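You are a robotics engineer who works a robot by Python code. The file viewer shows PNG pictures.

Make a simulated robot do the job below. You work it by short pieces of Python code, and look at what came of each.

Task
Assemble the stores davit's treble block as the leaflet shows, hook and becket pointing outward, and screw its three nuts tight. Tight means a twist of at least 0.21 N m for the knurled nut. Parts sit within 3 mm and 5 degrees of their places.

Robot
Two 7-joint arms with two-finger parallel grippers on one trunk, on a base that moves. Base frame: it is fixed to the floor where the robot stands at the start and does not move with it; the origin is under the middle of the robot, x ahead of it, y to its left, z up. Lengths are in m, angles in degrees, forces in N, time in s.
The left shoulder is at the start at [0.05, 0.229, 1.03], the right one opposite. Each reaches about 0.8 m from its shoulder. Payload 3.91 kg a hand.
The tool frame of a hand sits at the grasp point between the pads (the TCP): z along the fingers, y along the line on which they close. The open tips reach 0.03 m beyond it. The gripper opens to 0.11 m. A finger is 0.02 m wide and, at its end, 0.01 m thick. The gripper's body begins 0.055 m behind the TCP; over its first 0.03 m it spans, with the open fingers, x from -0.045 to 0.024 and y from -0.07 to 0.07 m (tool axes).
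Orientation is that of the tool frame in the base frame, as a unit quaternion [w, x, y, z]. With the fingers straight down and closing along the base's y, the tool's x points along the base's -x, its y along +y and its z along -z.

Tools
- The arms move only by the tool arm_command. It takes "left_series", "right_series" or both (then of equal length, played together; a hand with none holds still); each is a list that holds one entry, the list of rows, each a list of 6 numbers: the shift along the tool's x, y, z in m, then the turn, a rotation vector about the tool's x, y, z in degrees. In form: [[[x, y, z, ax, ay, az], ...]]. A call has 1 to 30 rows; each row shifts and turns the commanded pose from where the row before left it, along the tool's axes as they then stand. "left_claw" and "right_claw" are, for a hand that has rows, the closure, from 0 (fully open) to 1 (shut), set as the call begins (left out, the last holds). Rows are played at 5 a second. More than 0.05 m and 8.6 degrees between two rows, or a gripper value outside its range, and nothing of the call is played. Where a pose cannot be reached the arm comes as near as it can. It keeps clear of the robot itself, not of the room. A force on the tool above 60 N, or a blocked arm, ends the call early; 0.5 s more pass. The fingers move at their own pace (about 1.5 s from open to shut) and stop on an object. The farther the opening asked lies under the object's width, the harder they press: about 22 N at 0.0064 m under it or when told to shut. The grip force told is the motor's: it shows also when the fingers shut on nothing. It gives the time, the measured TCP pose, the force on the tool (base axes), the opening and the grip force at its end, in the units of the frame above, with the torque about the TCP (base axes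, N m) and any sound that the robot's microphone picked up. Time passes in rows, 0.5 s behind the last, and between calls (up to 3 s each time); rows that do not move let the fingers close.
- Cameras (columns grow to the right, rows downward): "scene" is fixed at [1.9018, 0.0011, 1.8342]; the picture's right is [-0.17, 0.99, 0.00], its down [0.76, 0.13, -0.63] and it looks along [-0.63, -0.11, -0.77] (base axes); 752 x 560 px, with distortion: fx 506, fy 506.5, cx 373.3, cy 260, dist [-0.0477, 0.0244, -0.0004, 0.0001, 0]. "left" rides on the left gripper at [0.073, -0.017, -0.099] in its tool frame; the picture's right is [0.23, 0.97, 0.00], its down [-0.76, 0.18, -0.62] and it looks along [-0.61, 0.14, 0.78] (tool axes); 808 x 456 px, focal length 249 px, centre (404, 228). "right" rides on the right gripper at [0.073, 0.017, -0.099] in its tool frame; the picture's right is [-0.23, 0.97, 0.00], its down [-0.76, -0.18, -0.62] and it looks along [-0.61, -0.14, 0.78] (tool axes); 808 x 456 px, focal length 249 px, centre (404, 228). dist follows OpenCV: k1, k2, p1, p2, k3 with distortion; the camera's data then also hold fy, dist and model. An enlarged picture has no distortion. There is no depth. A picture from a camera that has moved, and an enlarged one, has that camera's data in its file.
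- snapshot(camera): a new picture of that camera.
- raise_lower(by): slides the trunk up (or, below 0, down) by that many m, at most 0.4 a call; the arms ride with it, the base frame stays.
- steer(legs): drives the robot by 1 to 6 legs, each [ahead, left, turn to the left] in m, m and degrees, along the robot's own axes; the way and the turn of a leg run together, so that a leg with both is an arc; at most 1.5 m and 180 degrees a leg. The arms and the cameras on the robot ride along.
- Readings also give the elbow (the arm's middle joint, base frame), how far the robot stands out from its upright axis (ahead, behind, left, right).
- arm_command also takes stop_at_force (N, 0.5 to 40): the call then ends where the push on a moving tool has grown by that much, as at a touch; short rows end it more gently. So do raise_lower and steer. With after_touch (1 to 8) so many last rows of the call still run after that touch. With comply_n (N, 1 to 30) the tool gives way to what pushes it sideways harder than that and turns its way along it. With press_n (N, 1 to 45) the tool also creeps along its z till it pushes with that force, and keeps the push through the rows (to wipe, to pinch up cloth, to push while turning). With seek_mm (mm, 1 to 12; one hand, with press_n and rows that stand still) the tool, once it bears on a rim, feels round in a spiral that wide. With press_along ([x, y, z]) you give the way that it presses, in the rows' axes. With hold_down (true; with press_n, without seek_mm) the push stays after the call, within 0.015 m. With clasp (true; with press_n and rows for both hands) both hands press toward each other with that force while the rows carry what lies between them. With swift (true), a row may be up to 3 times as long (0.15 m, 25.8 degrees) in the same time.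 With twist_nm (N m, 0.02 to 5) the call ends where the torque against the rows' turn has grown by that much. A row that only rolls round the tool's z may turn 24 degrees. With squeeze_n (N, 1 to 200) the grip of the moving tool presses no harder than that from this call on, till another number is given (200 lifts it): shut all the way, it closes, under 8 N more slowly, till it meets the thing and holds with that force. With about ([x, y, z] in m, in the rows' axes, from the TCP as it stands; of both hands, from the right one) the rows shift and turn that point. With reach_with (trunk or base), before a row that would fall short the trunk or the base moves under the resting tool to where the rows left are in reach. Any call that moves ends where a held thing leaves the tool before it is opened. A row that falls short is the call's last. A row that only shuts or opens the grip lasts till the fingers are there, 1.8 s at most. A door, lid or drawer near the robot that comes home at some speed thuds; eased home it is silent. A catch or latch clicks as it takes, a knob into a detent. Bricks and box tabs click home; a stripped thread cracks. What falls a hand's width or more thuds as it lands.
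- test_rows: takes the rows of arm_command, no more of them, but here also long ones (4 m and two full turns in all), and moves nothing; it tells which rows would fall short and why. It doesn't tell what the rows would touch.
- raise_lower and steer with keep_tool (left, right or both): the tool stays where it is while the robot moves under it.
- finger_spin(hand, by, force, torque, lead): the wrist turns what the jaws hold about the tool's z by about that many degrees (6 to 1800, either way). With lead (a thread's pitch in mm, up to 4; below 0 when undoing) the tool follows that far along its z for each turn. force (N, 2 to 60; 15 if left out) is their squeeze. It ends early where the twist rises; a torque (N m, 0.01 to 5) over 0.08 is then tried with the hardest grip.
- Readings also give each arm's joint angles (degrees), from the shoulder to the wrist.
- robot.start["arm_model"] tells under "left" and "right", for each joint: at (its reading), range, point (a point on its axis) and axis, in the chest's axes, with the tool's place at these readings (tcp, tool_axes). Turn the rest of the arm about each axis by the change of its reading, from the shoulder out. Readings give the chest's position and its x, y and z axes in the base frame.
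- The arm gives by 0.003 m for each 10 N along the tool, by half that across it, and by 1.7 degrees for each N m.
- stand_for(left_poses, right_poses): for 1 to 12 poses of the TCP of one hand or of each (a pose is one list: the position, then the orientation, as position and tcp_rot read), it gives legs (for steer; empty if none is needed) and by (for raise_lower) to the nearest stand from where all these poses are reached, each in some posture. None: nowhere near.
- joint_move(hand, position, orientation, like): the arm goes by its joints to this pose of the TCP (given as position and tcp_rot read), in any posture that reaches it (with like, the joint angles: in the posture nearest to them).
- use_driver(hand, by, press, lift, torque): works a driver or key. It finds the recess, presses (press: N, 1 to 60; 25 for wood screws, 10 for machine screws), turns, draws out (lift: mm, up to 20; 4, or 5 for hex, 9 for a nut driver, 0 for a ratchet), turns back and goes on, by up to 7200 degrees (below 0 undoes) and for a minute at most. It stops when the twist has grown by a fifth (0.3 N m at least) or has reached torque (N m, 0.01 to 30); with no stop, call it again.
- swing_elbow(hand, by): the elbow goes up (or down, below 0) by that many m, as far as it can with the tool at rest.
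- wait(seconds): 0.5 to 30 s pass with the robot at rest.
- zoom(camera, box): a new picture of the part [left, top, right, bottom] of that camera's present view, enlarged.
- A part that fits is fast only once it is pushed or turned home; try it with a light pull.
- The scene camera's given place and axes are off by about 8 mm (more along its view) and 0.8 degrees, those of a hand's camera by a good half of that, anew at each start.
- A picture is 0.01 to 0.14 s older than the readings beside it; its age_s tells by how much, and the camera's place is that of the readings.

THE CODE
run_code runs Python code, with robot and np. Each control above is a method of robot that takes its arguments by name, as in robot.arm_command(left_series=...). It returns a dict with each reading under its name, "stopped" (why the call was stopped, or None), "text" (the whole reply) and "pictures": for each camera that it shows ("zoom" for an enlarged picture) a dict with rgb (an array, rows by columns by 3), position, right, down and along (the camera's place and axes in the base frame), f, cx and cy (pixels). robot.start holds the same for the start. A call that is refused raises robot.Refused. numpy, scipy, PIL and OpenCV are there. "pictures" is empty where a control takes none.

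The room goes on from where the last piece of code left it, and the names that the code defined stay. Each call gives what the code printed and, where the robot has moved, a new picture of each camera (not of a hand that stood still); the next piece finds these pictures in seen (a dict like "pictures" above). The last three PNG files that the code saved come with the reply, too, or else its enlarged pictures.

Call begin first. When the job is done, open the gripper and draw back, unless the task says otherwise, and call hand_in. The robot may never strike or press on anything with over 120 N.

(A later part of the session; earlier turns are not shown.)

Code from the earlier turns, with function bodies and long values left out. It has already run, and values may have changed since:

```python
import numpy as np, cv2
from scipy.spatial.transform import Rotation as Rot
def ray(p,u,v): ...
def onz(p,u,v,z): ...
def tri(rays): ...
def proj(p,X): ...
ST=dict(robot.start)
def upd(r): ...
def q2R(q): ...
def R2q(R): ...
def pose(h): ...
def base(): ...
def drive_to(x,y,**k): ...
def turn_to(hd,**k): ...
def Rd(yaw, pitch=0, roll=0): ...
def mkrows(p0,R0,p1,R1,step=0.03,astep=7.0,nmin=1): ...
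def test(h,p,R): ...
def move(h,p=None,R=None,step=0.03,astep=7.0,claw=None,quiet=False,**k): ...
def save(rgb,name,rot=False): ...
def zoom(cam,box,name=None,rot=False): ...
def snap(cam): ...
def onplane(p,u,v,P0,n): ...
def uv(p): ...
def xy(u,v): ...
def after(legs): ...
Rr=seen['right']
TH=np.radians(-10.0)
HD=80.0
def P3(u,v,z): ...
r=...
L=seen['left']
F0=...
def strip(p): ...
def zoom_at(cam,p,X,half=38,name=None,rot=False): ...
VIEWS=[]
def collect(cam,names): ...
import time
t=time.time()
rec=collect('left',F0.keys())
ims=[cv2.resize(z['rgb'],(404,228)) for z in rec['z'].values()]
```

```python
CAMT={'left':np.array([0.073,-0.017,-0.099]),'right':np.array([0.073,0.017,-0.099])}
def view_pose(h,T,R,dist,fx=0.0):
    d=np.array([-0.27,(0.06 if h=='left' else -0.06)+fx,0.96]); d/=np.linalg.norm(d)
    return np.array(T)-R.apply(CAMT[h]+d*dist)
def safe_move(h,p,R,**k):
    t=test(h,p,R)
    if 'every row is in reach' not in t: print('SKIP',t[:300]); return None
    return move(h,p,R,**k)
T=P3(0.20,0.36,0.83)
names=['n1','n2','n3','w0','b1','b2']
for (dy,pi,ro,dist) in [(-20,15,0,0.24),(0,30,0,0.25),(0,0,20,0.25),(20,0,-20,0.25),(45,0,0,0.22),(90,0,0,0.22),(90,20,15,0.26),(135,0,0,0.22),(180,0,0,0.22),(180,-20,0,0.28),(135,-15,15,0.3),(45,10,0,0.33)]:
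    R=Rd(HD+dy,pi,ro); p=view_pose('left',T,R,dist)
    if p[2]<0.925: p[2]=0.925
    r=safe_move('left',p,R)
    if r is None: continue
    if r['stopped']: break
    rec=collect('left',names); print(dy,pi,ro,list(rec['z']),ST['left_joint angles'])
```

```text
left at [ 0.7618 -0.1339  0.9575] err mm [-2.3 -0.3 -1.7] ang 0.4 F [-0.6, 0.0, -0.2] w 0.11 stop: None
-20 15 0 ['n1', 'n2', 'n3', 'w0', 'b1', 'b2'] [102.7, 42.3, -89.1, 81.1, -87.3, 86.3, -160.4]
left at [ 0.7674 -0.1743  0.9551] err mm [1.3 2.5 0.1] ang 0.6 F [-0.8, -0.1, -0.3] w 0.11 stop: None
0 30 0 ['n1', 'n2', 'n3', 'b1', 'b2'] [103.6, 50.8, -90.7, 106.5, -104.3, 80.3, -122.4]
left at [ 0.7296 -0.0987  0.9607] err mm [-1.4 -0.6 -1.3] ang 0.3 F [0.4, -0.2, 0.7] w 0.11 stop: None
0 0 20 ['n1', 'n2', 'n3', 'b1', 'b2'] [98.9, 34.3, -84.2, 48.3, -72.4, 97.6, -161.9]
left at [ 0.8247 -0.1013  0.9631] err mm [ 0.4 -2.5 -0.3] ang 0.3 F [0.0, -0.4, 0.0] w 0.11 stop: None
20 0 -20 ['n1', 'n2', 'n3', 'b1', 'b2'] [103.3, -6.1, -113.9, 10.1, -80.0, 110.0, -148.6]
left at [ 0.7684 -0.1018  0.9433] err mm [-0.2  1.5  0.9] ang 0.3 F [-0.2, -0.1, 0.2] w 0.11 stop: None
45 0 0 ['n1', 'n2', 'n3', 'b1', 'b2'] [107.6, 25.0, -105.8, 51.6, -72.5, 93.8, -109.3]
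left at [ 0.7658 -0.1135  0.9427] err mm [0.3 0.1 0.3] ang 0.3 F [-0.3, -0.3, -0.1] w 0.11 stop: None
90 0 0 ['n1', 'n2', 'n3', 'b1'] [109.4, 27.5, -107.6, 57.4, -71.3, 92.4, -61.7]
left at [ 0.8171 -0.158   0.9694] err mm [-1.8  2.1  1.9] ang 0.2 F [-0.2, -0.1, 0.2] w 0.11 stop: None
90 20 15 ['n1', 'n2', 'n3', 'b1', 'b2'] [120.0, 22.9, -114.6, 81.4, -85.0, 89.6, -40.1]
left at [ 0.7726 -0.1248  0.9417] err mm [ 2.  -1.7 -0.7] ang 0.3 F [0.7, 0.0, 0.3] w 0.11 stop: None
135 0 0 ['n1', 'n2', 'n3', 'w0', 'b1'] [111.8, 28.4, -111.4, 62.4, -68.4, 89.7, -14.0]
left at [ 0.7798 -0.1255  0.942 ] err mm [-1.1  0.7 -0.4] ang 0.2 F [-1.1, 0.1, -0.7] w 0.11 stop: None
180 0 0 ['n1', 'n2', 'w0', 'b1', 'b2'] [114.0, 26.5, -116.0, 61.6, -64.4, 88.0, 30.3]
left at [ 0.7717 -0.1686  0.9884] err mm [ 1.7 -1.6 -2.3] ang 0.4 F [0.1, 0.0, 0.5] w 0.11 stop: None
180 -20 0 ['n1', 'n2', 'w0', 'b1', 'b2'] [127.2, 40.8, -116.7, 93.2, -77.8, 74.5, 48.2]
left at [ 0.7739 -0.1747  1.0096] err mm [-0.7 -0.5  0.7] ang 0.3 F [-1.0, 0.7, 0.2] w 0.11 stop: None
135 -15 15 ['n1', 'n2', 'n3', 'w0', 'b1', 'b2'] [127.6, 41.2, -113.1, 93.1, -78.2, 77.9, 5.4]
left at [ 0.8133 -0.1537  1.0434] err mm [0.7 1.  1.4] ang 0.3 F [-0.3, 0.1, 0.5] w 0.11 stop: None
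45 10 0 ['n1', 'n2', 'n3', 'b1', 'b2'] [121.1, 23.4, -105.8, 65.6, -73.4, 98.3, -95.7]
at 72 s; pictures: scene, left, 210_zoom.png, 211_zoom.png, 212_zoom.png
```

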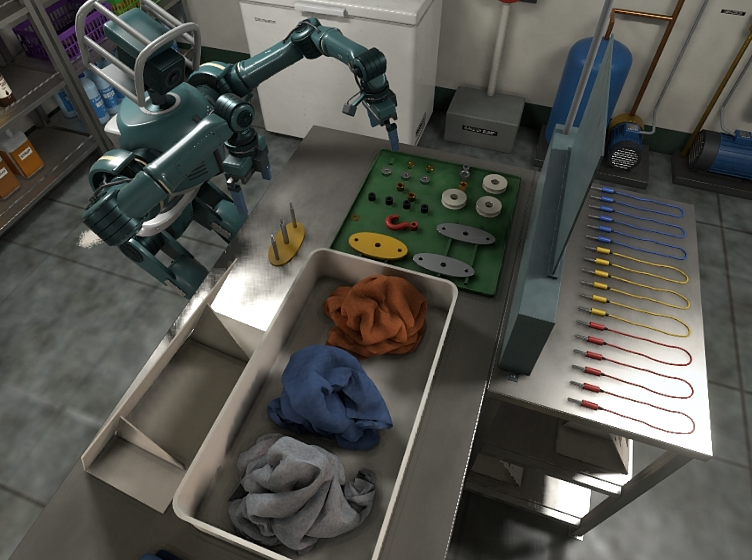

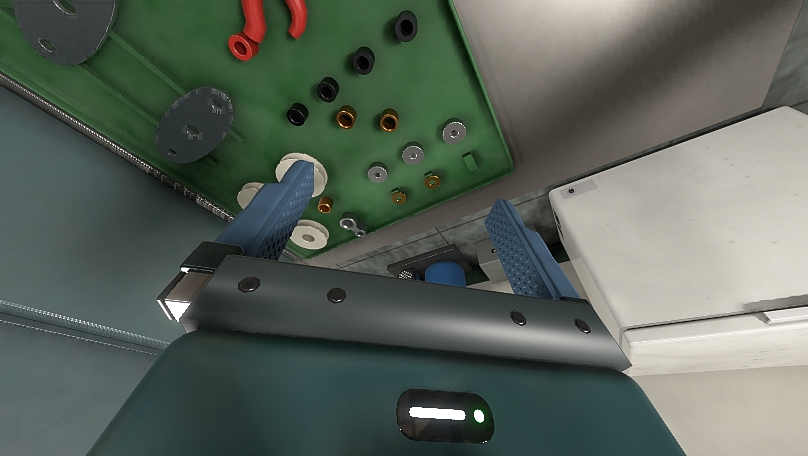

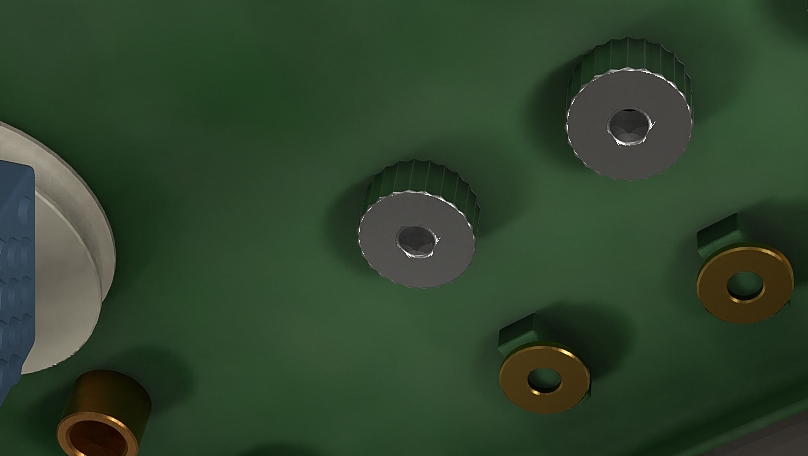

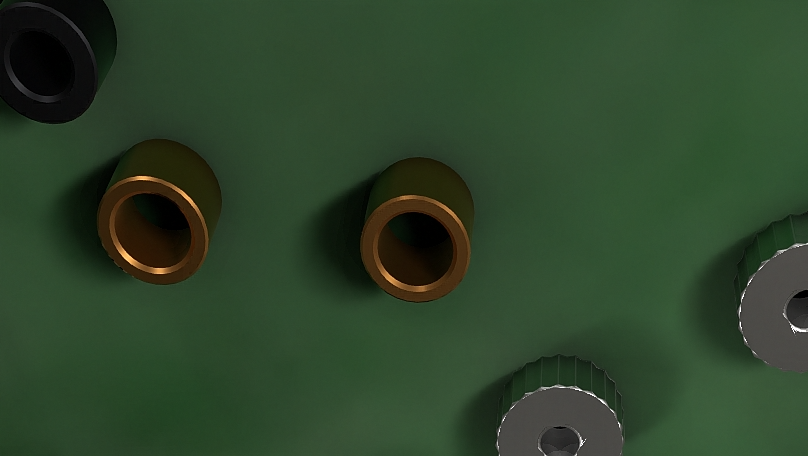

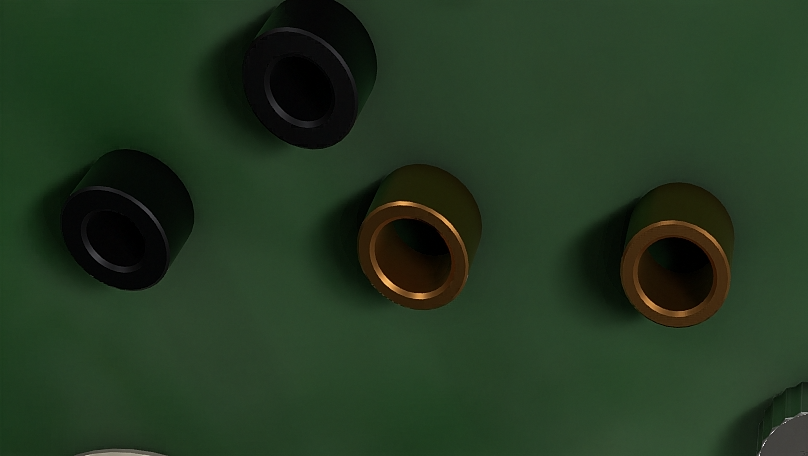

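```python
from scipy.optimize import least_squares
def rays_px(p,pts):
    pts=np.asarray(pts,float); x=(pts[:,0]-p['cx'])/p['f']; y=(pts[:,1]-p['cy'])/p.get('fy',p['f'])
    return np.outer(x,p['right'])+np.outer(y,p['down'])+np.array(p['along'])
def onz_n(p,pts,z):
    d=rays_px(p,pts); o=np.array(p['position']); return o+d*((z-o[2])/d[:,2])[:,None]
def proj_n(p,X):
    d=np.asarray(X)-np.array(p['position']); z=d@p['along']
    return np.stack([p['cx']+p['f']*(d@p['right'])/z,p['cy']+p.get('fy',p['f'])*(d@p['down'])/z],-1)
def fitcircle(Q,scale=0.0002):
    A=np.c_[2*Q[:,:2],np.ones(len(Q))]; s=np.linalg.lstsq(A,(Q[:,:2]**2).sum(1),rcond=None)[0]
    x0=[s[0],s[1],np.sqrt(max(1e-9,s[2]+s[0]**2+s[1]**2))]
    f=lambda x:np.hypot(Q[:,0]-x[0],Q[:,1]-x[1])-x[2]
    r=least_squares(f,x0,loss='cauchy',f_scale=scale,x_scale=1e-3); return r.x,np.sqrt(np.mean(f(r.x)**2))
def seg_top(z,n):
    im=cv2.GaussianBlur(z['rgb'].astype(np.float32),(0,0),1.0); R_,G,B=im[...,0],im[...,1],im[...,2]
    if n[0]=='n': m=(R_>0.88*G)&(R_>35)&(B<1.15*R_)&(B>0.75*R_)
    else: m=(R_>1.15*G)&(R_>40)&(B<0.6*R_)
    m=cv2.morphologyEx(m.astype(np.uint8),cv2.MORPH_OPEN,np.ones((5,5),np.uint8))
    cs,_=cv2.findContours(m,cv2.RETR_EXTERNAL,cv2.CHAIN_APPROX_NONE)
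    c0=proj(z,F0[n]); best=None
    for c in cs:
        if cv2.contourArea(c)<2500: continue
        d=np.linalg.norm(c[:,0].mean(0)-c0)
        if d<110 and (best is None or d<best[0]): best=(d,c[:,0].astype(float))
    return None if best is None else best[1]
ZT=dict(n1=.833,n2=.833,n3=.833,b1=.836,b2=.836,w0=.822)
OBS=[];ims=[]
for i,rec in enumerate(VIEWS):
    for n,z in rec['z'].items():
        if n not in ZT: continue
        c=seg_top(z,n)
        if c is None: print(i,n,'none'); continue
        x,e=fitcircle(onz_n(z,c,ZT[n]))
        ok=e<0.00035
        print(i,n,x*1000,'%.2f'%(e*1000),ok)
        if ok: OBS.append((i,n,proj(z,[x[0],x[1],ZT[n]]),z,c))
```

```text
0 b1 [795.8364 -98.7113  10.9241] 0.19 True
0 b2 [832.9292 -61.6542  10.894 ] 0.35 False
0 n1 [ 732.4496 -150.2233   14.035 ] 0.17 True
0 n2 [741.823  -91.327   14.0404] 0.16 True
0 n3 [751.1415 -32.4786  14.0398] 0.14 True
0 w0 [ 932.341  -207.2161   11.8523] 0.09 True
1 n1 [ 735.2888 -148.291    14.1632] 0.16 True
1 n2 [744.9615 -89.0722  14.178 ] 0.15 True
1 n3 [754.6691 -30.1128  14.601 ] 0.24 True
1 w0 [ 937.7774 -206.9832   12.019 ] 0.23 True
1 b1 [799.94   -96.718   11.0157] 0.29 True
1 b2 [837.5415 -59.5457  11.0172] 0.35 True
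2 n1 [ 733.4827 -147.7141   14.171 ] 0.17 True
2 n2 [743.3006 -88.6346  14.1734] 0.16 True
2 n3 [753.0412 -29.6435  14.1375] 0.16 True
2 b1 [797.35   -95.3064  10.4456] 1.70 False
2 b2 [835.7299 -57.484   10.9761] 0.13 True
3 n1 [ 734.7078 -149.838    13.9688] 0.16 True
3 n2 [743.9714 -91.3691  13.94  ] 0.16 True
3 n3 [753.1461 -33.0892  13.9368] 0.14 True
3 b1 [798.2369 -99.4024  10.8383] 0.06 True
3 b2 [835.1078 -62.8511  10.8419] 0.18 True
4 n1 [ 730.4528 -150.0907   14.0344] 0.17 True
4 n2 [739.5236 -91.0217  14.0326] 0.18 True
4 n3 [748.6636 -31.8359  14.0441] 0.19 True
4 b1 [792.7377 -98.8948  10.9115] 0.08 True
4 b2 [829.7129 -61.5632  10.9487] 0.17 True
5 n1 [ 730.762  -152.0782   13.9467] 0.16 True
5 n2 [739.8277 -93.3522  13.9843] 0.16 True
5 n3 [748.8771 -34.4353  14.0454] 0.17 True
5 b1 [ 793.3248 -101.404    10.88  ] 0.06 True
5 b2 [830.2046 -64.4954  10.905 ] 0.11 True
6 n1 [ 730.2377 -153.7704   13.9167] 0.15 True
6 n2 [739.2977 -95.2319  13.9778] 0.16 True
6 n3 [748.4288 -36.4551  14.0109] 2.30 False
6 b1 [ 792.6401 -103.8464   10.8469] 0.07 True
7 n1 [ 728.8736 -152.3591   14.0204] 0.18 True
7 n2 [737.9295 -93.2762  14.0897] 0.19 True
7 n3 [747.0697 -33.8802  14.156 ] 0.21 True
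7 b1 [ 790.7845 -101.5037   10.9112] 0.12 True
7 b2 [827.884  -64.3554  11.0121] 0.09 True
8 n1 [ 732.1884 -158.3145   13.99  ] 0.14 True
8 n2 [741.257  -99.6741  14.0299] 0.15 True
8 n3 none
8 w0 [ 929.2654 -215.0137   11.6014] 0.11 True
8 b1 [ 795.0072 -108.4496   10.831 ] 0.06 True
9 n1 [ 734.8022 -157.4575   14.384 ] 0.17 True
9 n2 [743.9142 -98.6019  13.9954] 0.15 True
9 w0 [ 930.4902 -213.0177   11.3151] 3.94 False
9 b1 [ 797.8022 -107.419    10.7853] 0.05 True
9 b2 [834.4871 -70.911   10.7763] 0.08 True
10 n1 [ 735.1448 -157.8339   14.0184] 0.14 True
10 n2 [744.3248 -98.9847  14.0605] 0.15 True
10 w0 [ 932.5631 -214.232    11.3546] 3.67 False
10 b1 [ 798.3636 -107.3798   10.8132] 0.06 True
10 b2 [835.141  -70.6048  10.8557] 0.07 True
11 n1 [ 731.3707 -154.8738   13.9623] 0.15 True
11 n2 [740.5172 -96.1207  14.0071] 0.15 True
11 n3 [749.6453 -37.2184  14.0437] 0.16 True
11 w0 [ 928.2932 -211.7416   11.5615] 0.06 True
11 b1 [ 794.2481 -104.5666   10.8048] 0.07 True
11 b2 [831.017  -67.8666  10.8414] 0.12 True
12 n1 [ 730.727  -151.1598   13.974 ] 0.17 True
12 n2 [740.0816 -92.2933  13.9759] 0.17 True
12 n3 [749.4338 -33.2602  13.9956] 0.18 True
12 b1 [ 793.3863 -100.2984   10.8723] 0.10 True
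12 b2 [830.313  -63.4442  10.8716] 0.14 True
at 72 s; pictures: none, as the robot has not moved
```

```python
def camR(p):
    M=np.array([p['right'],p['down'],p['along']]).T
    return Rot.from_matrix(M)
def applyc(p,d,dv=None):
    Rc=camR(p); pos=np.array(p['position'])+Rc.apply(d[:3]); R2=Rc*Rot.from_rotvec(d[3:6])
    if dv is not None:
        pos=pos+dv[:3]; R2=Rot.from_rotvec(dv[3:6])*R2
    M=R2.as_matrix(); q=dict(p); q.update(position=pos,right=M[:,0],down=M[:,1],along=M[:,2]); return q
def ba(OBS,views,names,sp=0.0007,sa=0.12):
    nv=len(views); vi={v:i for i,v in enumerate(views)}
    def unpack(x): return x[:6],x[6:6+3*len(names)].reshape(-1,3),x[6+3*len(names):].reshape(-1,6)
    def res(x):
        d,X,dv=unpack(x); out=[]
        for i,n,px,z,c in OBS:
            out+=list((proj(applyc(strip(z),d,dv[vi[i]]),X[names.index(n)])-px)/0.7)
        out+=list((dv[:,:3]/sp).ravel())+list((dv[:,3:]/np.radians(sa)).ravel())+list(d[:3]/0.004)+list(d[3:]/np.radians(0.5))
        return np.array(out)
    x0=np.r_[np.zeros(6),np.array([[F0[n][0],F0[n][1],ZT[n]] for n in names]).ravel(),np.zeros(6*nv)]
    r=least_squares(res,x0,x_scale=1e-3,loss='soft_l1',f_scale=2)
    d,X,dv=unpack(r.x); C=np.linalg.inv(r.jac.T@r.jac); sd=np.sqrt(np.diag(C))
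    print('cam mm',d[:3]*1000,'deg',np.degrees(d[3:]),'sd',sd[:3]*1000,np.degrees(sd[3:6]))
    for k,n in enumerate(names): print(n,X[k],sd[6+3*k:9+3*k]*1000)
    print('px rms',np.sqrt(np.mean(res(r.x)[:2*len(OBS)]**2))*0.7)
    print(np.c_[dv[:,:3]*1000,np.degrees(dv[:,3:])].round(2))
    return d,X,dv
OB=[o for o in OBS if not (o[0],o[1]) in [(1,'n3'),(9,'n1'),(1,'b1'),(1,'b2')]]
dL,XL,dv=ba(OB,list(range(len(VIEWS))),names)
```

```text
cam mm [-1.9564 -1.8506 -6.2962] deg [-0.2461  0.1716  0.6132] sd [0.4914 0.8714 1.5244] [0.0984 0.1551 0.1706]
n1 [ 0.7335 -0.1538  0.8363] [0.4017 0.3908 0.9649]
n2 [ 0.7433 -0.0949  0.8363] [0.3593 0.3785 0.9738]
n3 [ 0.753  -0.0359  0.8362] [0.4521 0.642  1.0093]
w0 [ 0.9316 -0.2127  0.826 ] [1.0728 0.8299 1.0906]
b1 [ 0.7973 -0.1039  0.8407] [0.2979 0.3397 0.9672]
b2 [ 0.8343 -0.0675  0.8408] [0.4738 0.5139 0.9793]
px rms 0.15988112721324774
[[ 0.17  0.35 -1.09 -0.03 -0.03 -0.02]
 [ 0.07  0.07 -1.01 -0.03  0.02  0.09]
 [-0.2   0.35  0.39  0.04  0.06  0.01]
 [-0.43 -0.3   0.7   0.   -0.03 -0.01]
 [ 0.16 -0.56 -0.6  -0.05  0.01 -0.1 ]
 [-0.06  0.41  0.08  0.   -0.03 -0.07]
 [ 0.07 -0.48  0.32 -0.05  0.02  0.04]
 [ 0.22 -0.66  0.36 -0.    0.06  0.03]
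 [-0.34  0.71  0.23  0.05  0.01 -0.05]
 [ 0.12 -0.43  0.73 -0.06 -0.02  0.01]
 [-0.24  0.74 -0.8   0.07  0.06  0.02]
 [ 0.23 -0.34  0.01 -0.07 -0.08  0.05]
 [ 0.21  0.19  0.31  0.05 -0.04  0.04]]
at 72 s; pictures: none, as the robot has not moved
```

```python
DC={'left':dL.copy(),'right':np.zeros(6)}
def grip(h,w,n=1,**k):
    c=float(np.clip(1-w/0.11,0,1))
    r=upd(robot.arm_command(**{h+'_series':[[[0.0]*6]*n],h+'_claw':c},**k)); print(h,'grip',r[h+'_grip_width'],'force',r[h+'_grip_force'],r['stopped']); return r
r=move('left',P3(0.2,0.12,0.98),Rd(HD))
FZ=[]
for w in (0.08,0.04,0.0):
    grip('left',w); upd(robot.wait(seconds=0.5)); p=snap('left')
    z=zoom('left',[300,130,520,254],'f%d.png'%len(FZ)); FZ.append((ST['left_grip_width'],z,pose('left')))
```

```text
left at [ 0.7362 -0.3481  0.9811] err mm [-1.6  0.5  1.1] ang 0.3 F [0.5, 0.8, -0.1] w 0.11 stop: None
left grip 0.0798 force 0.1 None
left grip 0.0399 force 0.1 None
left grip 0.0 force 17.2 None
at 78 s; pictures: scene, left, f0.png, f1.png, f2.png
```

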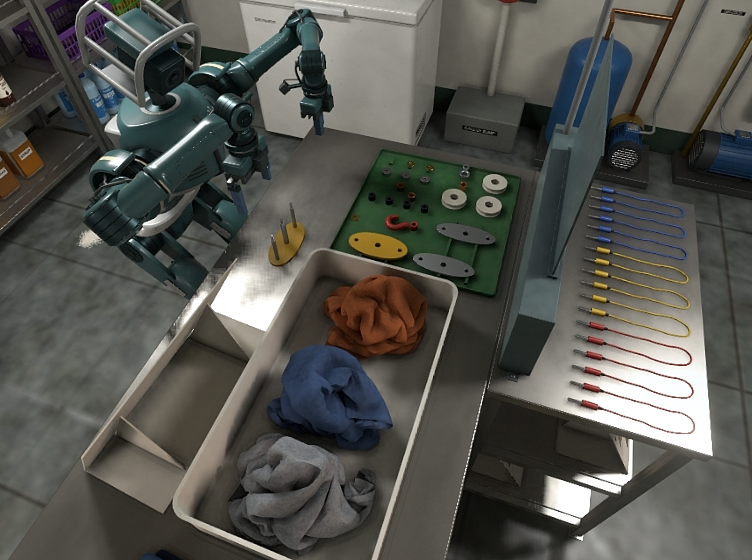

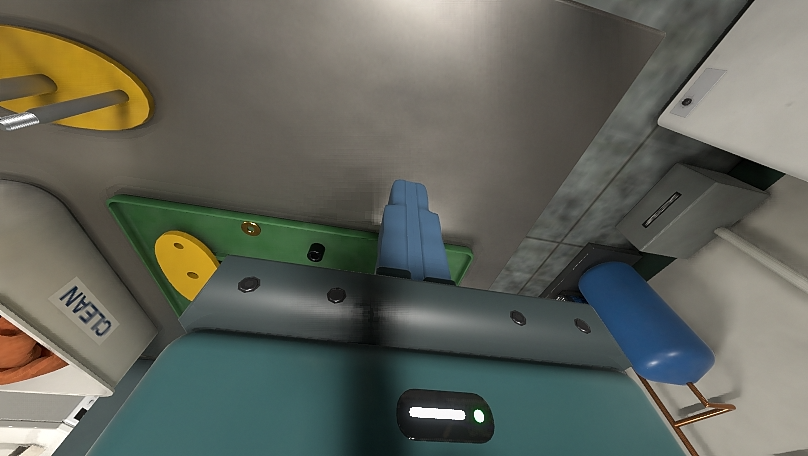

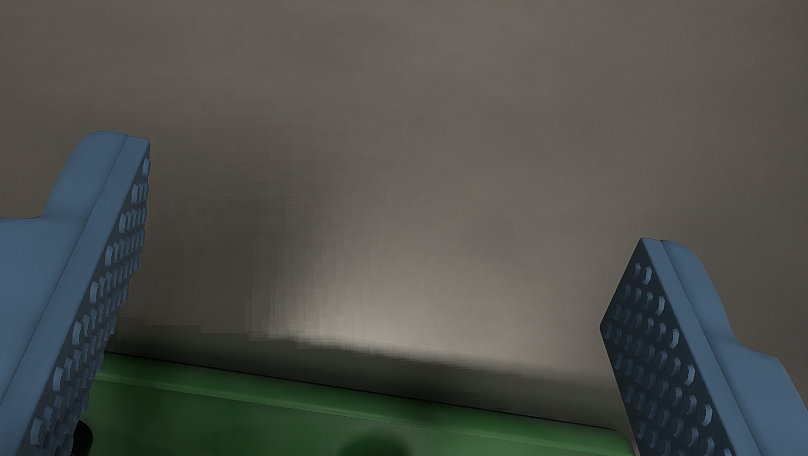

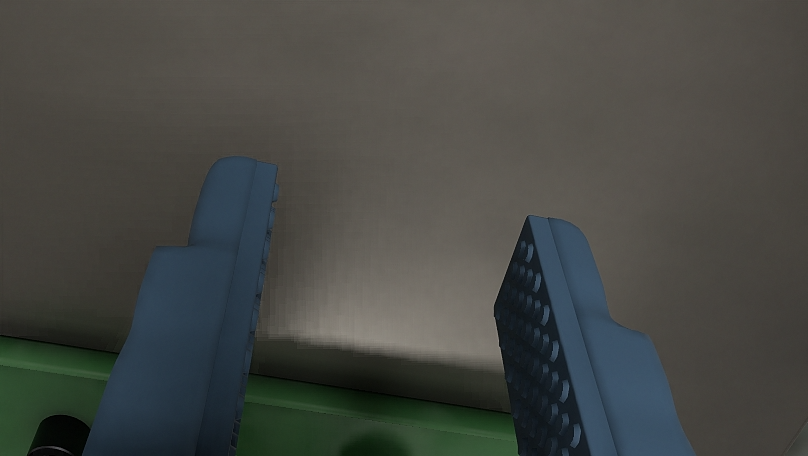

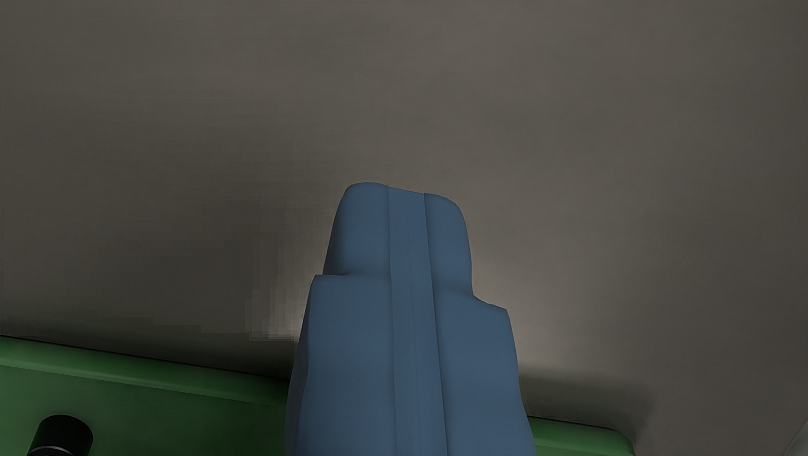

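```python
Ms=[];ts=[]
for rec in VIEWS:
    p0,R0=rec['tcp']; Ms.append((R0.inv()*camR(rec['p'])).as_quat()); ts.append(R0.inv().apply(np.array(rec['p']['position'])-p0))
MR={'left':Rot.from_quat(Ms).mean()}; MT={'left':np.mean(ts,0)}; print(MT,np.std(ts,0),MR['left'].as_matrix().T)
def toolcam(z,h,d=None):
    # the picture's camera, in the tool frame, corrected
    M=MR[h].as_matrix(); q=dict(z); q.update(position=MT[h],right=M[:,0],down=M[:,1],along=M[:,2])
    return applyc(q,DC[h] if d is None else d)
FOB=[(0,(149,140),(0.01,-1)),(0,(643,238),(0.01,1)),(0,(600,327),(-0.01,1)),(1,(278,165),(0.01,-1)),(1,(529,215),(0.01,1)),(1,(495,315),(-0.01,1)),(2,(406,189),(0.01,0))]
for i,px,(x,s) in FOB:
    w,z,_=FZ[i]; c=toolcam(z,'left'); print(px,proj(c,[x,s*w/2,0.03]),onz(c,*px,0.03)*1000)
```

```text
{'left': array([ 0.0726, -0.0172, -0.0978])} [0.0009 0.0012 0.0011] [[ 0.2273  0.9738  0.0001]
 [-0.7615  0.1778 -0.6233]
 [-0.607   0.1417  0.7819]]
(149, 140) [153.5372 136.1695] [  9.2096 -40.5378  30.    ]
(643, 238) [638.5224 233.1779] [ 9.2902 40.9982 30.    ]
(600, 327) [594.9225 327.2897] [-9.7425 40.7701 30.    ]
(278, 165) [282.1249 161.89  ] [  9.3303 -20.5003  30.    ]
(529, 215) [524.3327 210.3373] [ 9.3388 20.9721 30.    ]
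(495, 315) [488.5647 307.8601] [-11.2475  21.5232  30.    ]
(406, 189) [405.6247 186.5929] [ 9.5953  0.1606 30.    ]
at 78 s; pictures: none, as the robot has not moved
```

```python
MT['left']=MT['left']+np.array([0.0002,-0.00023,0])
def RB(a,l,z):
    b=base(); t=np.radians(b[2]); return np.array([b[0]+a*np.cos(t)-l*np.sin(t),b[1]+a*np.sin(t)+l*np.cos(t),z])
for c in [(0.2,-0.3,1.0),(0.2,-0.33,0.95),(0.15,-0.4,0.95),(0.22,-0.3,0.92)]:
    print(c,test('right',RB(*c),Rd(HD))[:300])
```

```text
(0.2, -0.3, 1.0) every row is in reach
(0.2, -0.33, 0.95) right hand would fall short: row 7 (row 7: joint 4 at its end (1 is at the shoulder); short by 0.031 m and 0.0 degrees; the last pose is in reach with the trunk moved by -0.05 m; with reach_with the robot looks for a place from which the rows are in reach)
(0.15, -0.4, 0.95) every row is in reach
(0.22, -0.3, 0.92) right hand would fall short: row 6 (row 6: joint 4 at its end (1 is at the shoulder); short by 0.043 m and 0.0 degrees; the last pose is in reach with the trunk moved by -0.1 m; with reach_with the robot looks for a place from which the rows are in reach)
at 78 s; pictures: scene
```

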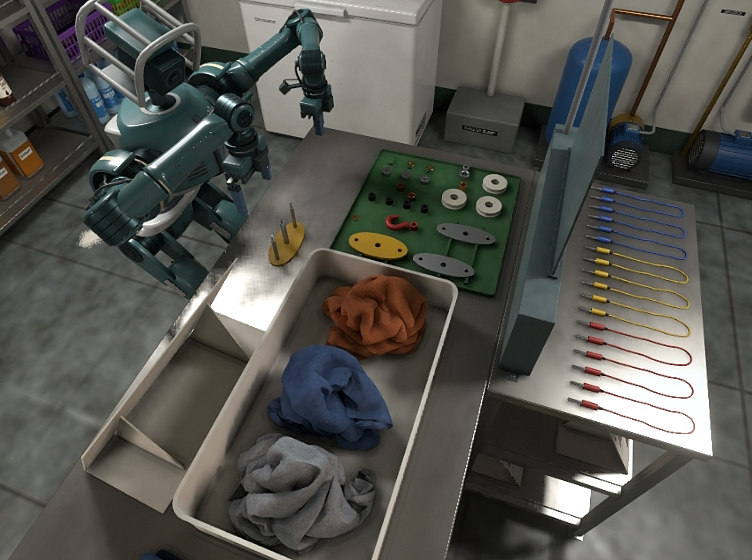

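```python
r=move('right',RB(0.22,-0.25,1.07),Rd(HD))
r=move('right',RB(0.15,-0.40,1.02),Rd(HD))
print(ST['right_elbow'],uv(ST['right_elbow']),ST['stands out'])
grip('left',0.08)
r=safe_move('left',P3(0.52,0.10,1.0),Rd(HD))
def cs(h):
    upd(robot.wait(seconds=0.5)); r=robot.snapshot(camera=h); p=r['pictures'][h]; return applyc(p,DC[h])
def cz(h,p,X,half=38,name=None,rot=False):
    u,v=proj(p,X); hw=half*808/456
    u=np.clip(u,hw,808-hw); v=np.clip(v,half,456-half)
    return applyc(zoom(h,[u-hw,v-half,u+hw,v+half],name,rot),DC[h])
p1=cs('left'); z1=cz('left',p1,[1.064,-0.373,0.89],80,'a.png')
```

```text
right at [ 1.1684 -0.5703  1.0685] err mm [-3.7 -0.9 -1.5] ang 0.5 F [-0.3, 0.8, -0.2] w 0.11 stop: None
right at [ 1.2133 -0.6     1.0538] err mm [-93.5  65.6  33.8] ang 0.3 F [-0.3, 0.1, -0.9] w 0.11 stop: None
[1.4202, -0.762, 1.1008] [ 0.9438 -0.1687] [0.402, 0.295, 0.54, 0.594]
left grip 0.0803 force 0.1 None
left at [ 1.0487 -0.4236  0.9966] err mm [-0.8  0.2 -3.4] ang 0.3 F [0.2, 0.5, -0.5] w 0.0803 stop: None
at 85 s; pictures: scene, right, left, a.png
```

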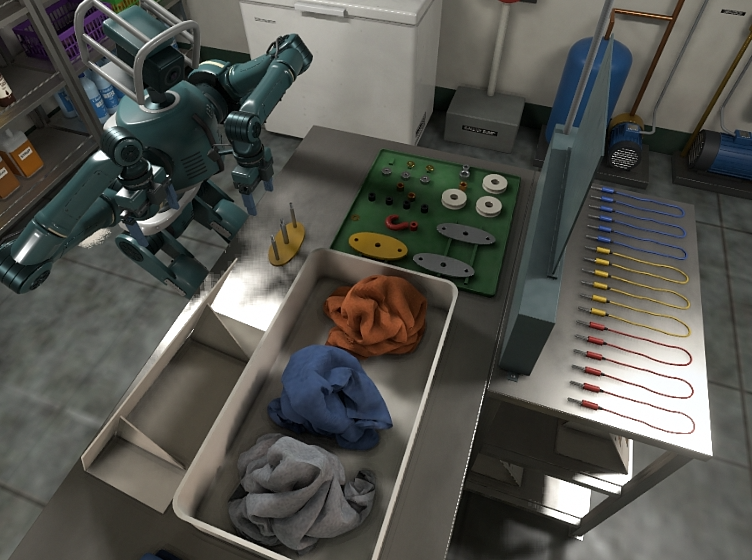

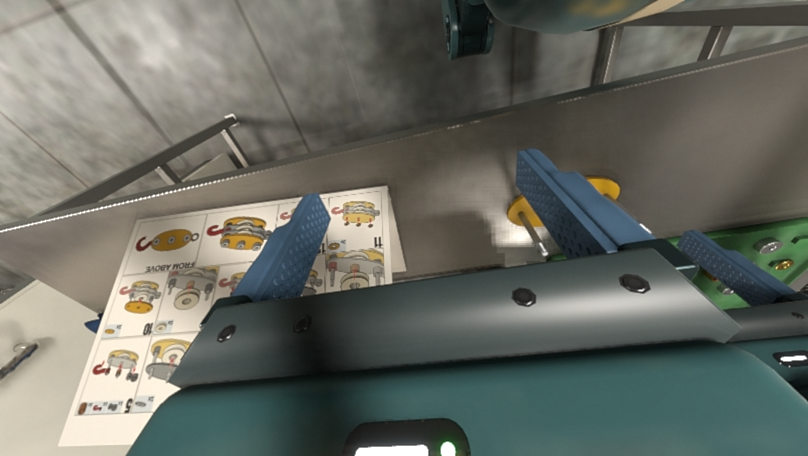

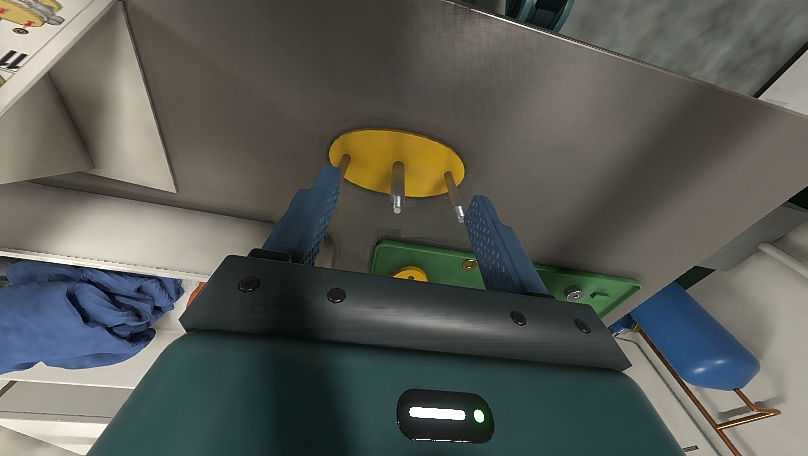

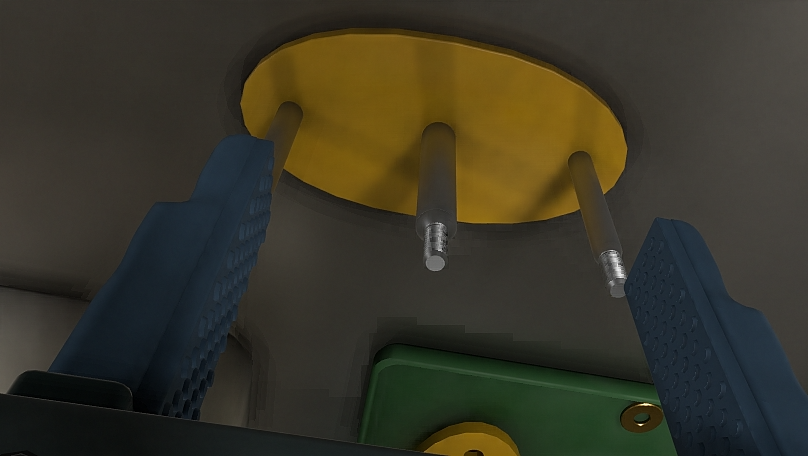

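```python
print(ST['right_joint angles'])
r=safe_move('right',RB(0.23,-0.48,1.04),Rd(HD))
print(ST['right_joint angles'],uv(ST['right_elbow']))
grip('left',0.11)
r=safe_move('left',P3(0.525,0.16,0.985),Rd(HD))
pa=cs('left'); za=cz('left',pa,[1.064,-0.373,0.89],70,'a.png')
r=safe_move('left',P3(0.50,0.14,0.985),Rd(HD+90))
pb=cs('left'); zb=cz('left',pb,[1.064,-0.373,0.90],70,'b.png')
```

```text
[168.9, 79.1, -114.9, 135.8, -39.9, 114.9, -115.0]
SKIP right hand would fall short: row 1, 2, 3, 4, 5 (row 1: joint 1, 6 at its end (1 is at the shoulder); short by 0.035 m and 0.0 degrees; another posture of the arm reaches the last pose; with reach_with the robot looks for a place from which the rows are in reach)
[168.9, 79.1, -114.9, 135.8, -39.9, 114.9, -115.0] [ 0.9457 -0.17  ]
left grip 0.11 force 0.0 None
left at [ 1.0646 -0.3661  0.9863] err mm [-0.2 -0.5  1.3] ang 0.3 F [-1.3, 0.0, 0.2] w 0.11 stop: None
left at [ 1.0366 -0.3772  0.9845] err mm [-0.1  3.8 -0.5] ang 0.2 F [0.2, 0.6, 0.3] w 0.11 stop: None
at 92 s; pictures: scene, left, a.png, b.png
```

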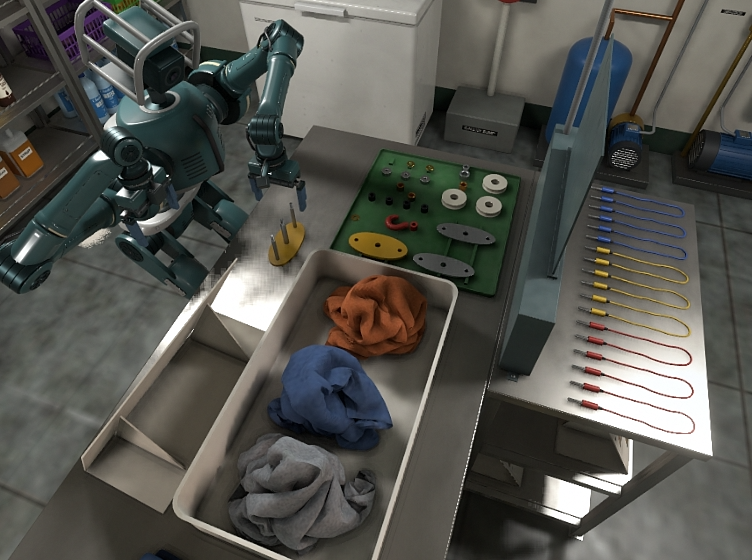

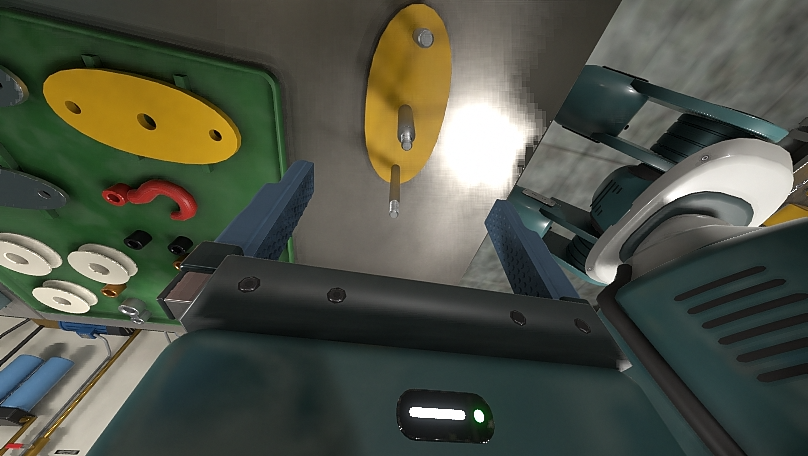

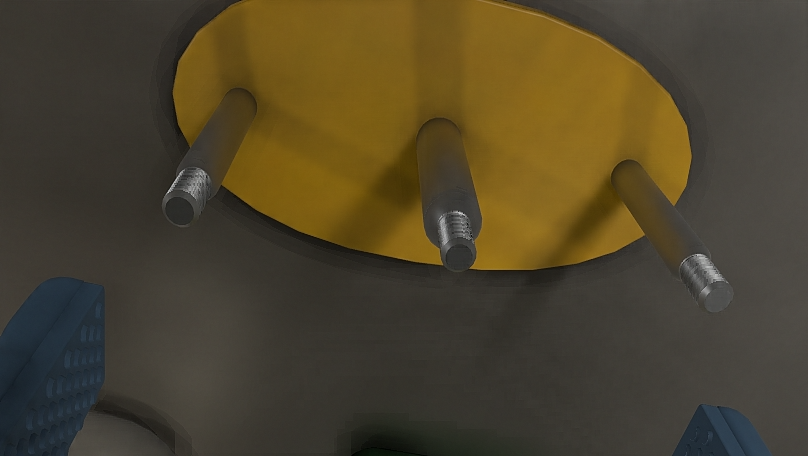

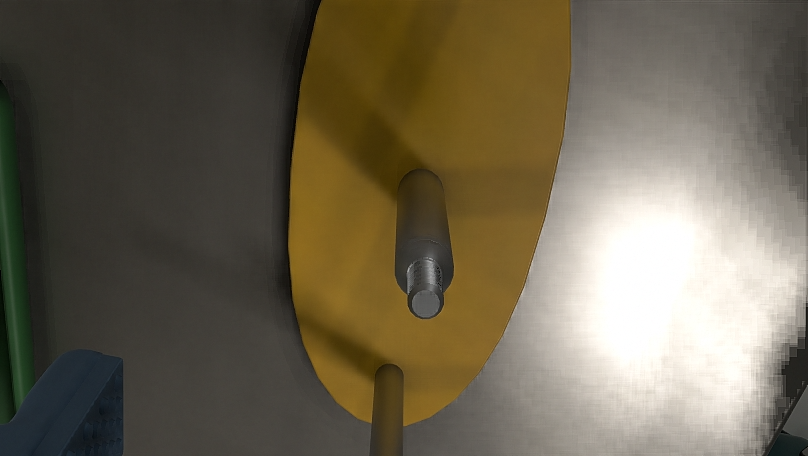

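```python
XB,e=tri([ray(za,459,257),ray(zb,426,304),ray(z1,436,263)]); print('mid',XB,uv(XB),e)
XA,e=tri([ray(za,716,296),ray(z1,618,291),ray(pb,394,213)]); print('A',XA,uv(XA),e)
XC,e=tri([ray(za,179,211),ray(pb,425,38)]); print('C',XC,uv(XC),e)
print([onz(za,*q,XB[2]) for q in [(716,296),(459,257),(179,211)]])
def circ(c,r,z=None,n=48):
    t=np.linspace(0,2*np.pi,n,endpoint=False); return np.c_[c[0]+r*np.cos(t),c[1]+r*np.sin(t),np.full(n,c[2] if z is None else z)]
def overlay(p,curves,name,scale=1,gain=1.0,crop=None):
    im=np.clip(p['rgb'].astype(np.float32)*gain,0,255).astype(np.uint8)
    if scale!=1: im=cv2.resize(im,None,fx=scale,fy=scale,interpolation=cv2.INTER_CUBIC)
    im=np.ascontiguousarray(im)
    cols=[(255,0,0),(0,255,0),(0,160,255),(255,0,255),(255,255,0),(0,255,255)]
    for i,c in enumerate(curves):
        px=(proj_n(p,np.atleast_2d(c))+0.5)*scale-0.5
        for q in px:
            if np.all(np.abs(q)<5000): cv2.circle(im,(int(round(q[0]*16)),int(round(q[1]*16))),12,cols[i%6],-1,cv2.LINE_AA,4)
    if crop is not None: im=im[crop[1]*scale:crop[3]*scale,crop[0]*scale:crop[2]*scale]
    if name: save(im,name)
    return im
cv=[]
for X,rr in ((XA,.005),(XB,.007),(XC,.005)):
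    cv+=[circ(X,.004,X[2]-.001,24),circ(X,rr,0.826,24),circ(X,rr,X[2]-.02,24)]
overlay(za,cv,'a.png',2,1.8,(140,60,760,330))
print(np.linalg.norm(XA-XB),np.linalg.norm(XC-XB))
```

```text
mid [ 1.053  -0.3777  0.9171] [0.5155 0.146 ] [0.0006802909378541648, 0.0007306543616987044, 0.000241159207784398]
A [ 0.9945 -0.3703  0.9165] [0.4566 0.1432] [0.0007784094437918847, 0.0007412950754929689, 0.0013713604388116266]
C [ 1.113  -0.3843  0.9156] [0.5757 0.15  ] [0.0005899694843206547, 0.000589969484320668]
[array([ 0.9939, -0.3705,  0.9171]), array([ 1.0526, -0.3771,  0.9171]), array([ 1.1122, -0.3846,  0.9171])]
0.058995839171320126 0.06040521142610017
at 92 s; pictures: a.png
```

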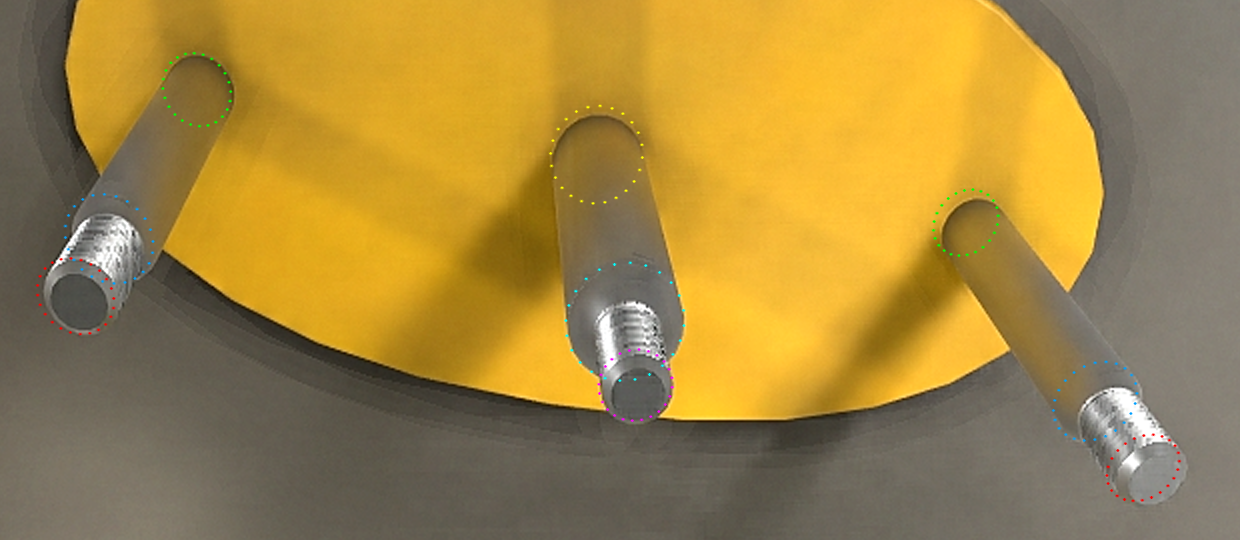

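```python
PIN=dict(A=np.array([0.9939,-0.3705,0.9165]),B=np.array([1.0530,-0.3775,0.9165]),C=np.array([1.1126,-0.3845,0.9165]))
def ortho(p,c,z,half=0.02,res=0.0001,yaw=None,gain=1.0,grid=0.005):
    # top view on plane z around c; picture right = direction (yaw-90), up = direction yaw
    yaw=np.radians(HD if yaw is None else yaw); ex=np.array([np.sin(yaw),-np.cos(yaw),0]); ey=np.array([np.cos(yaw),np.sin(yaw),0])
    hx,hy=(half,half) if np.isscalar(half) else half
    nx,ny=int(round(hx/res)),int(round(hy/res)); gx,gy=np.meshgrid(np.arange(-nx,nx+1)*res,-np.arange(-ny,ny+1)*res)
    X=np.array([c[0],c[1],z])+gx[...,None]*ex+gy[...,None]*ey
    px=proj_n(p,X.reshape(-1,3)).reshape(gx.shape+(2,)).astype(np.float32)
    im=cv2.remap(p['rgb'],px[...,0],px[...,1],cv2.INTER_CUBIC)
    im=(255*np.clip(im.astype(np.float32)/255*gain,0,1)**0.7).astype(np.uint8)
    if grid:
        ov=im.copy(); k=int(round(grid/res))
        for i in range(nx%k,2*nx+1,k): ov[:,i]=(255,0,0) if i==nx else (0,255,255)
        for i in range(ny%k,2*ny+1,k): ov[i,:]=(255,0,0) if i==ny else (0,255,255)
        im=cv2.addWeighted(ov,0.45,im,0.55,0)
    return im
def vz(i,n): return applyc(VIEWS[i]['z'][n],DC['left'],dv[i])
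W={n:XL[k] for k,n in enumerate(names)}
s1=onz(vz(0,'s1'),398,238,0.8407); print(s1)
ims=[ortho(vz(0,'s1'),s1,0.8407,gain=2.5),ortho(vz(5,'b1'),W['b1'],0.8407,gain=1.5),ortho(vz(9,'n1'),W['n1'],0.8363,gain=1.3),ortho(vz(0,'w0'),W['w0'],0.826,gain=1.5),ortho(vz(8,'n1'),W['n1'],0.8363,gain=1.3),ortho(vz(11,'w0'),W['w0'],0.826,gain=1.5)]
save(np.vstack([np.hstack(ims[:3]),np.hstack(ims[3:])]),'a.png')
```

```text
[ 0.8502 -0.1797  0.8407]
at 92 s; pictures: a.png
```

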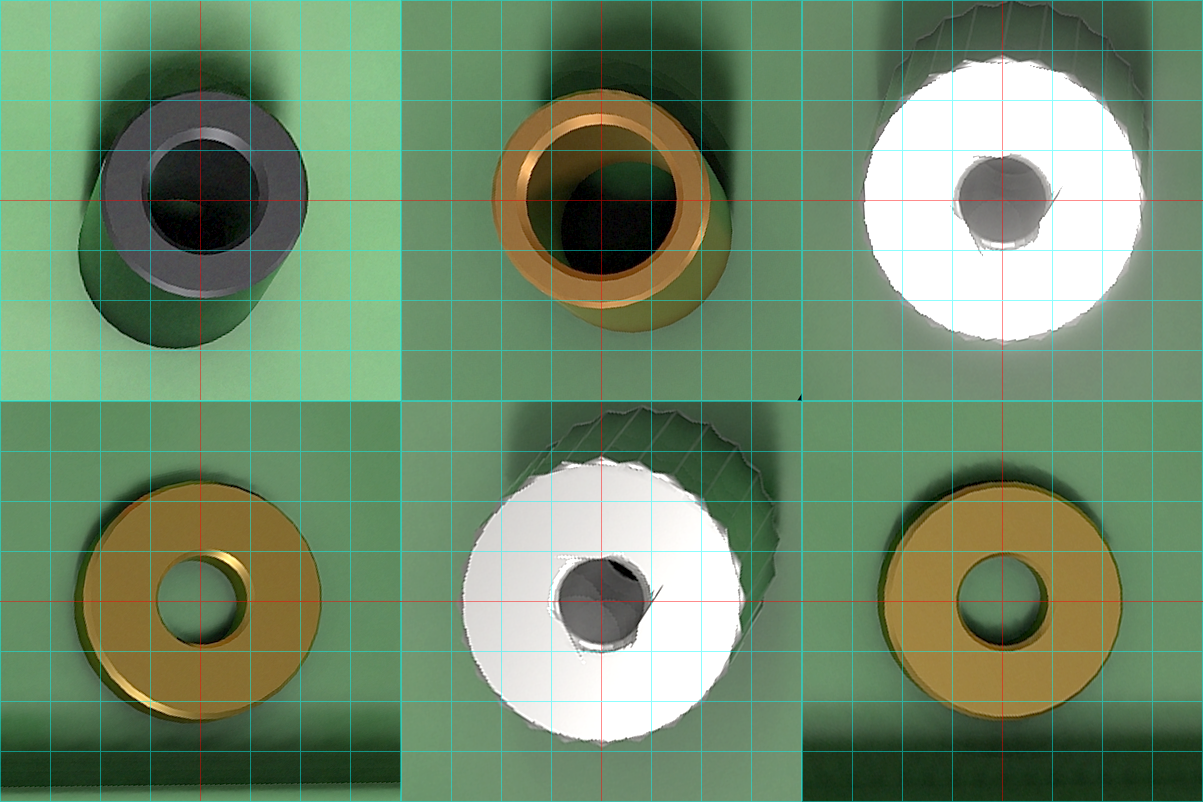

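```python
from scipy.signal import fftconvolve
def toolpose(p,h='left'):
    c=toolcam({},h); Rt=camR(p)*camR(c).inv(); return np.array(p['position'])-Rt.apply(c['position']),Rt
def findring(p,c,z,radii,search=0.005,res=0.0001,mask=None,wts=None):
    half=max(radii)+search+0.001
    im=ortho(p,c,z,half,res,yaw=90,gain=1.0,grid=0).astype(np.float32)
    im=cv2.GaussianBlur(im,(0,0),1.3)
    gx=cv2.Sobel(im,cv2.CV_32F,1,0)/8; gy=cv2.Sobel(im,cv2.CV_32F,0,1)/8
    Jxx=(gx*gx).sum(2);Jyy=(gy*gy).sum(2);Jxy=(gx*gy).sum(2); mag=np.sqrt(Jxx+Jyy)+1e-6
    w=np.tanh(mag/2.5)/mag**2
    C2=(Jxx-Jyy)*w; S2=2*Jxy*w
    k=int(max(radii)/res)+4; yy,xx=np.mgrid[-k:k+1,-k:k+1]; rr=np.hypot(xx,yy); th=np.arctan2(yy,xx)
    K=sum((1 if wts is None else wts[i])*np.exp(-0.5*((rr-r/res)/1.0)**2)/(r/res) for i,r in enumerate(radii)); K/=K.sum()
    sc=fftconvolve(C2,K*np.cos(2*th),'same')+fftconvolve(S2,K*np.sin(2*th),'same')
    n=im.shape[0]//2; s=int(search/res); sub=sc[n-s:n+s+1,n-s:n+s+1]
    iy,ix=np.unravel_index(sub.argmax(),sub.shape)
    return np.array([c[0]+(ix-s)*res,c[1]-(iy-s)*res,z]),float(sub.max())
RAD=dict(s=[0.0056,0.0066,0.0099],b=[0.0076,0.0086,0.0106],n=[0.014,0.0047],w=[0.0046,0.0118],pin=[0.0030,0.004])
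def rel(h,d=(0,0,0),dR=None,step=0.02,astep=6,claw=None,tail=0,quiet=True,**k):
    p0,R0=pose(h); R1=R0 if dR is None else dR*R0
    rows=mkrows(p0,R0,p0+np.array(d),R1,step,astep)+[[0.0]*6]*tail
    for i in range(0,len(rows),30):
        a={h+'_series':[rows[i:i+30]]}
        if claw is not None: a[h+'_claw']=claw
        r=upd(robot.arm_command(**a,**k))
        if r['stopped']: break
    if r['stopped'] or not quiet: print(h,'at',r[h+'_position'],'F',r[h+'_wrist_force'],r.get(h+'_mean force'),'w',r[h+'_grip_width'],'stop:',r['stopped'])
    return r
def goto(h,p,R,**k):
    # relative move worked out from the picture's pose, which is the steadier reading
    pc=cs(h); p0,R0=toolpose(pc,h); return rel(h,np.array(p)-p0,R*R0.inv(),**k)
W['s1']=np.array([0.8505,-0.179,0.8407])
r=safe_move('left',P3(0.40,0.2,0.985),Rd(HD+30))
r=move('left',W['s1']+[0,0,0.06],Rd(HD),claw=1-0.04/0.11)
cum=np.zeros(3)
for d in [(0,0,0),(0.003,0,0),(0,0.003,0),(-0.001,-0.001,0),(0,0,-0.01),(-0.002,-0.002,0.01)]:
    rel('left',d); cum+=d
    p=cs('left'); z=cz('left',p,W['s1']); X,s=findring(z,W['s1'],0.8407,RAD['s']); tp,tR=toolpose(p)
    print('reading-cum',(pose('left')[0]-cum)*1000,'pic-cum',(tp-cum)*1000,'vis-cum',((tp-X)-cum)*1000,'X',X*1000,round(s,2),np.degrees((tR*Rd(HD).inv()).as_rotvec()).round(2))
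save(ortho(z,X,0.8407,gain=2.5),'a.png')
```

```text
left at [ 0.9471 -0.3081  0.9878] err mm [-1.6 -3.6  2.8] ang 0.0 F [-0.3, -0.3, 0.5] w 0.11 stop: None
left at [ 0.8521 -0.1754  0.8998] err mm [ 1.6  3.6 -0.9] ang 0.2 F [-0.9, -0.5, -0.9] w 0.0407 stop: None
reading-cum [ 852.3 -175.6  900.2] pic-cum [ 850.8803 -175.342   899.5503] vis-cum [ 0.8803  3.458  58.8503] X [ 850.  -178.8  840.7] 0.57 [-0.12  0.16  0.15]
reading-cum [ 852.9 -176.2  899.1] pic-cum [ 851.8857 -176.8005  898.7006] vis-cum [ 1.6857  2.8995 58.0006] X [ 850.2 -179.7  840.7] 0.55 [-0.16  0.17  0.06]
reading-cum [ 853.3 -177.6  899.5] pic-cum [ 852.0431 -177.8872  897.9514] vis-cum [ 1.2431  2.3128 57.2514] X [ 850.8 -180.2  840.7] 0.54 [-0.27  0.13 -0.02]
reading-cum [ 852.3 -177.2  898.9] pic-cum [ 852.1128 -177.251   900.0851] vis-cum [ 1.3128  2.549  59.3851] X [ 850.8 -179.8  840.7] 0.59 [-0.25  0.13  0.08]
reading-cum [ 852.4 -177.2  898.9] pic-cum [ 851.2111 -177.2076  898.9699] vis-cum [ 0.4111  2.5924 58.2699] X [ 850.8 -179.8  840.7] 0.56 [-0.11  0.17  0.04]
reading-cum [ 851.5 -177.2  897.7] pic-cum [ 850.7887 -176.7885  899.8046] vis-cum [ 0.2887  1.9115 59.1046] X [ 850.5 -178.7  840.7] 0.58 [-0.16  0.13  0.03]
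at 102 s; pictures: scene, left, a.png
```

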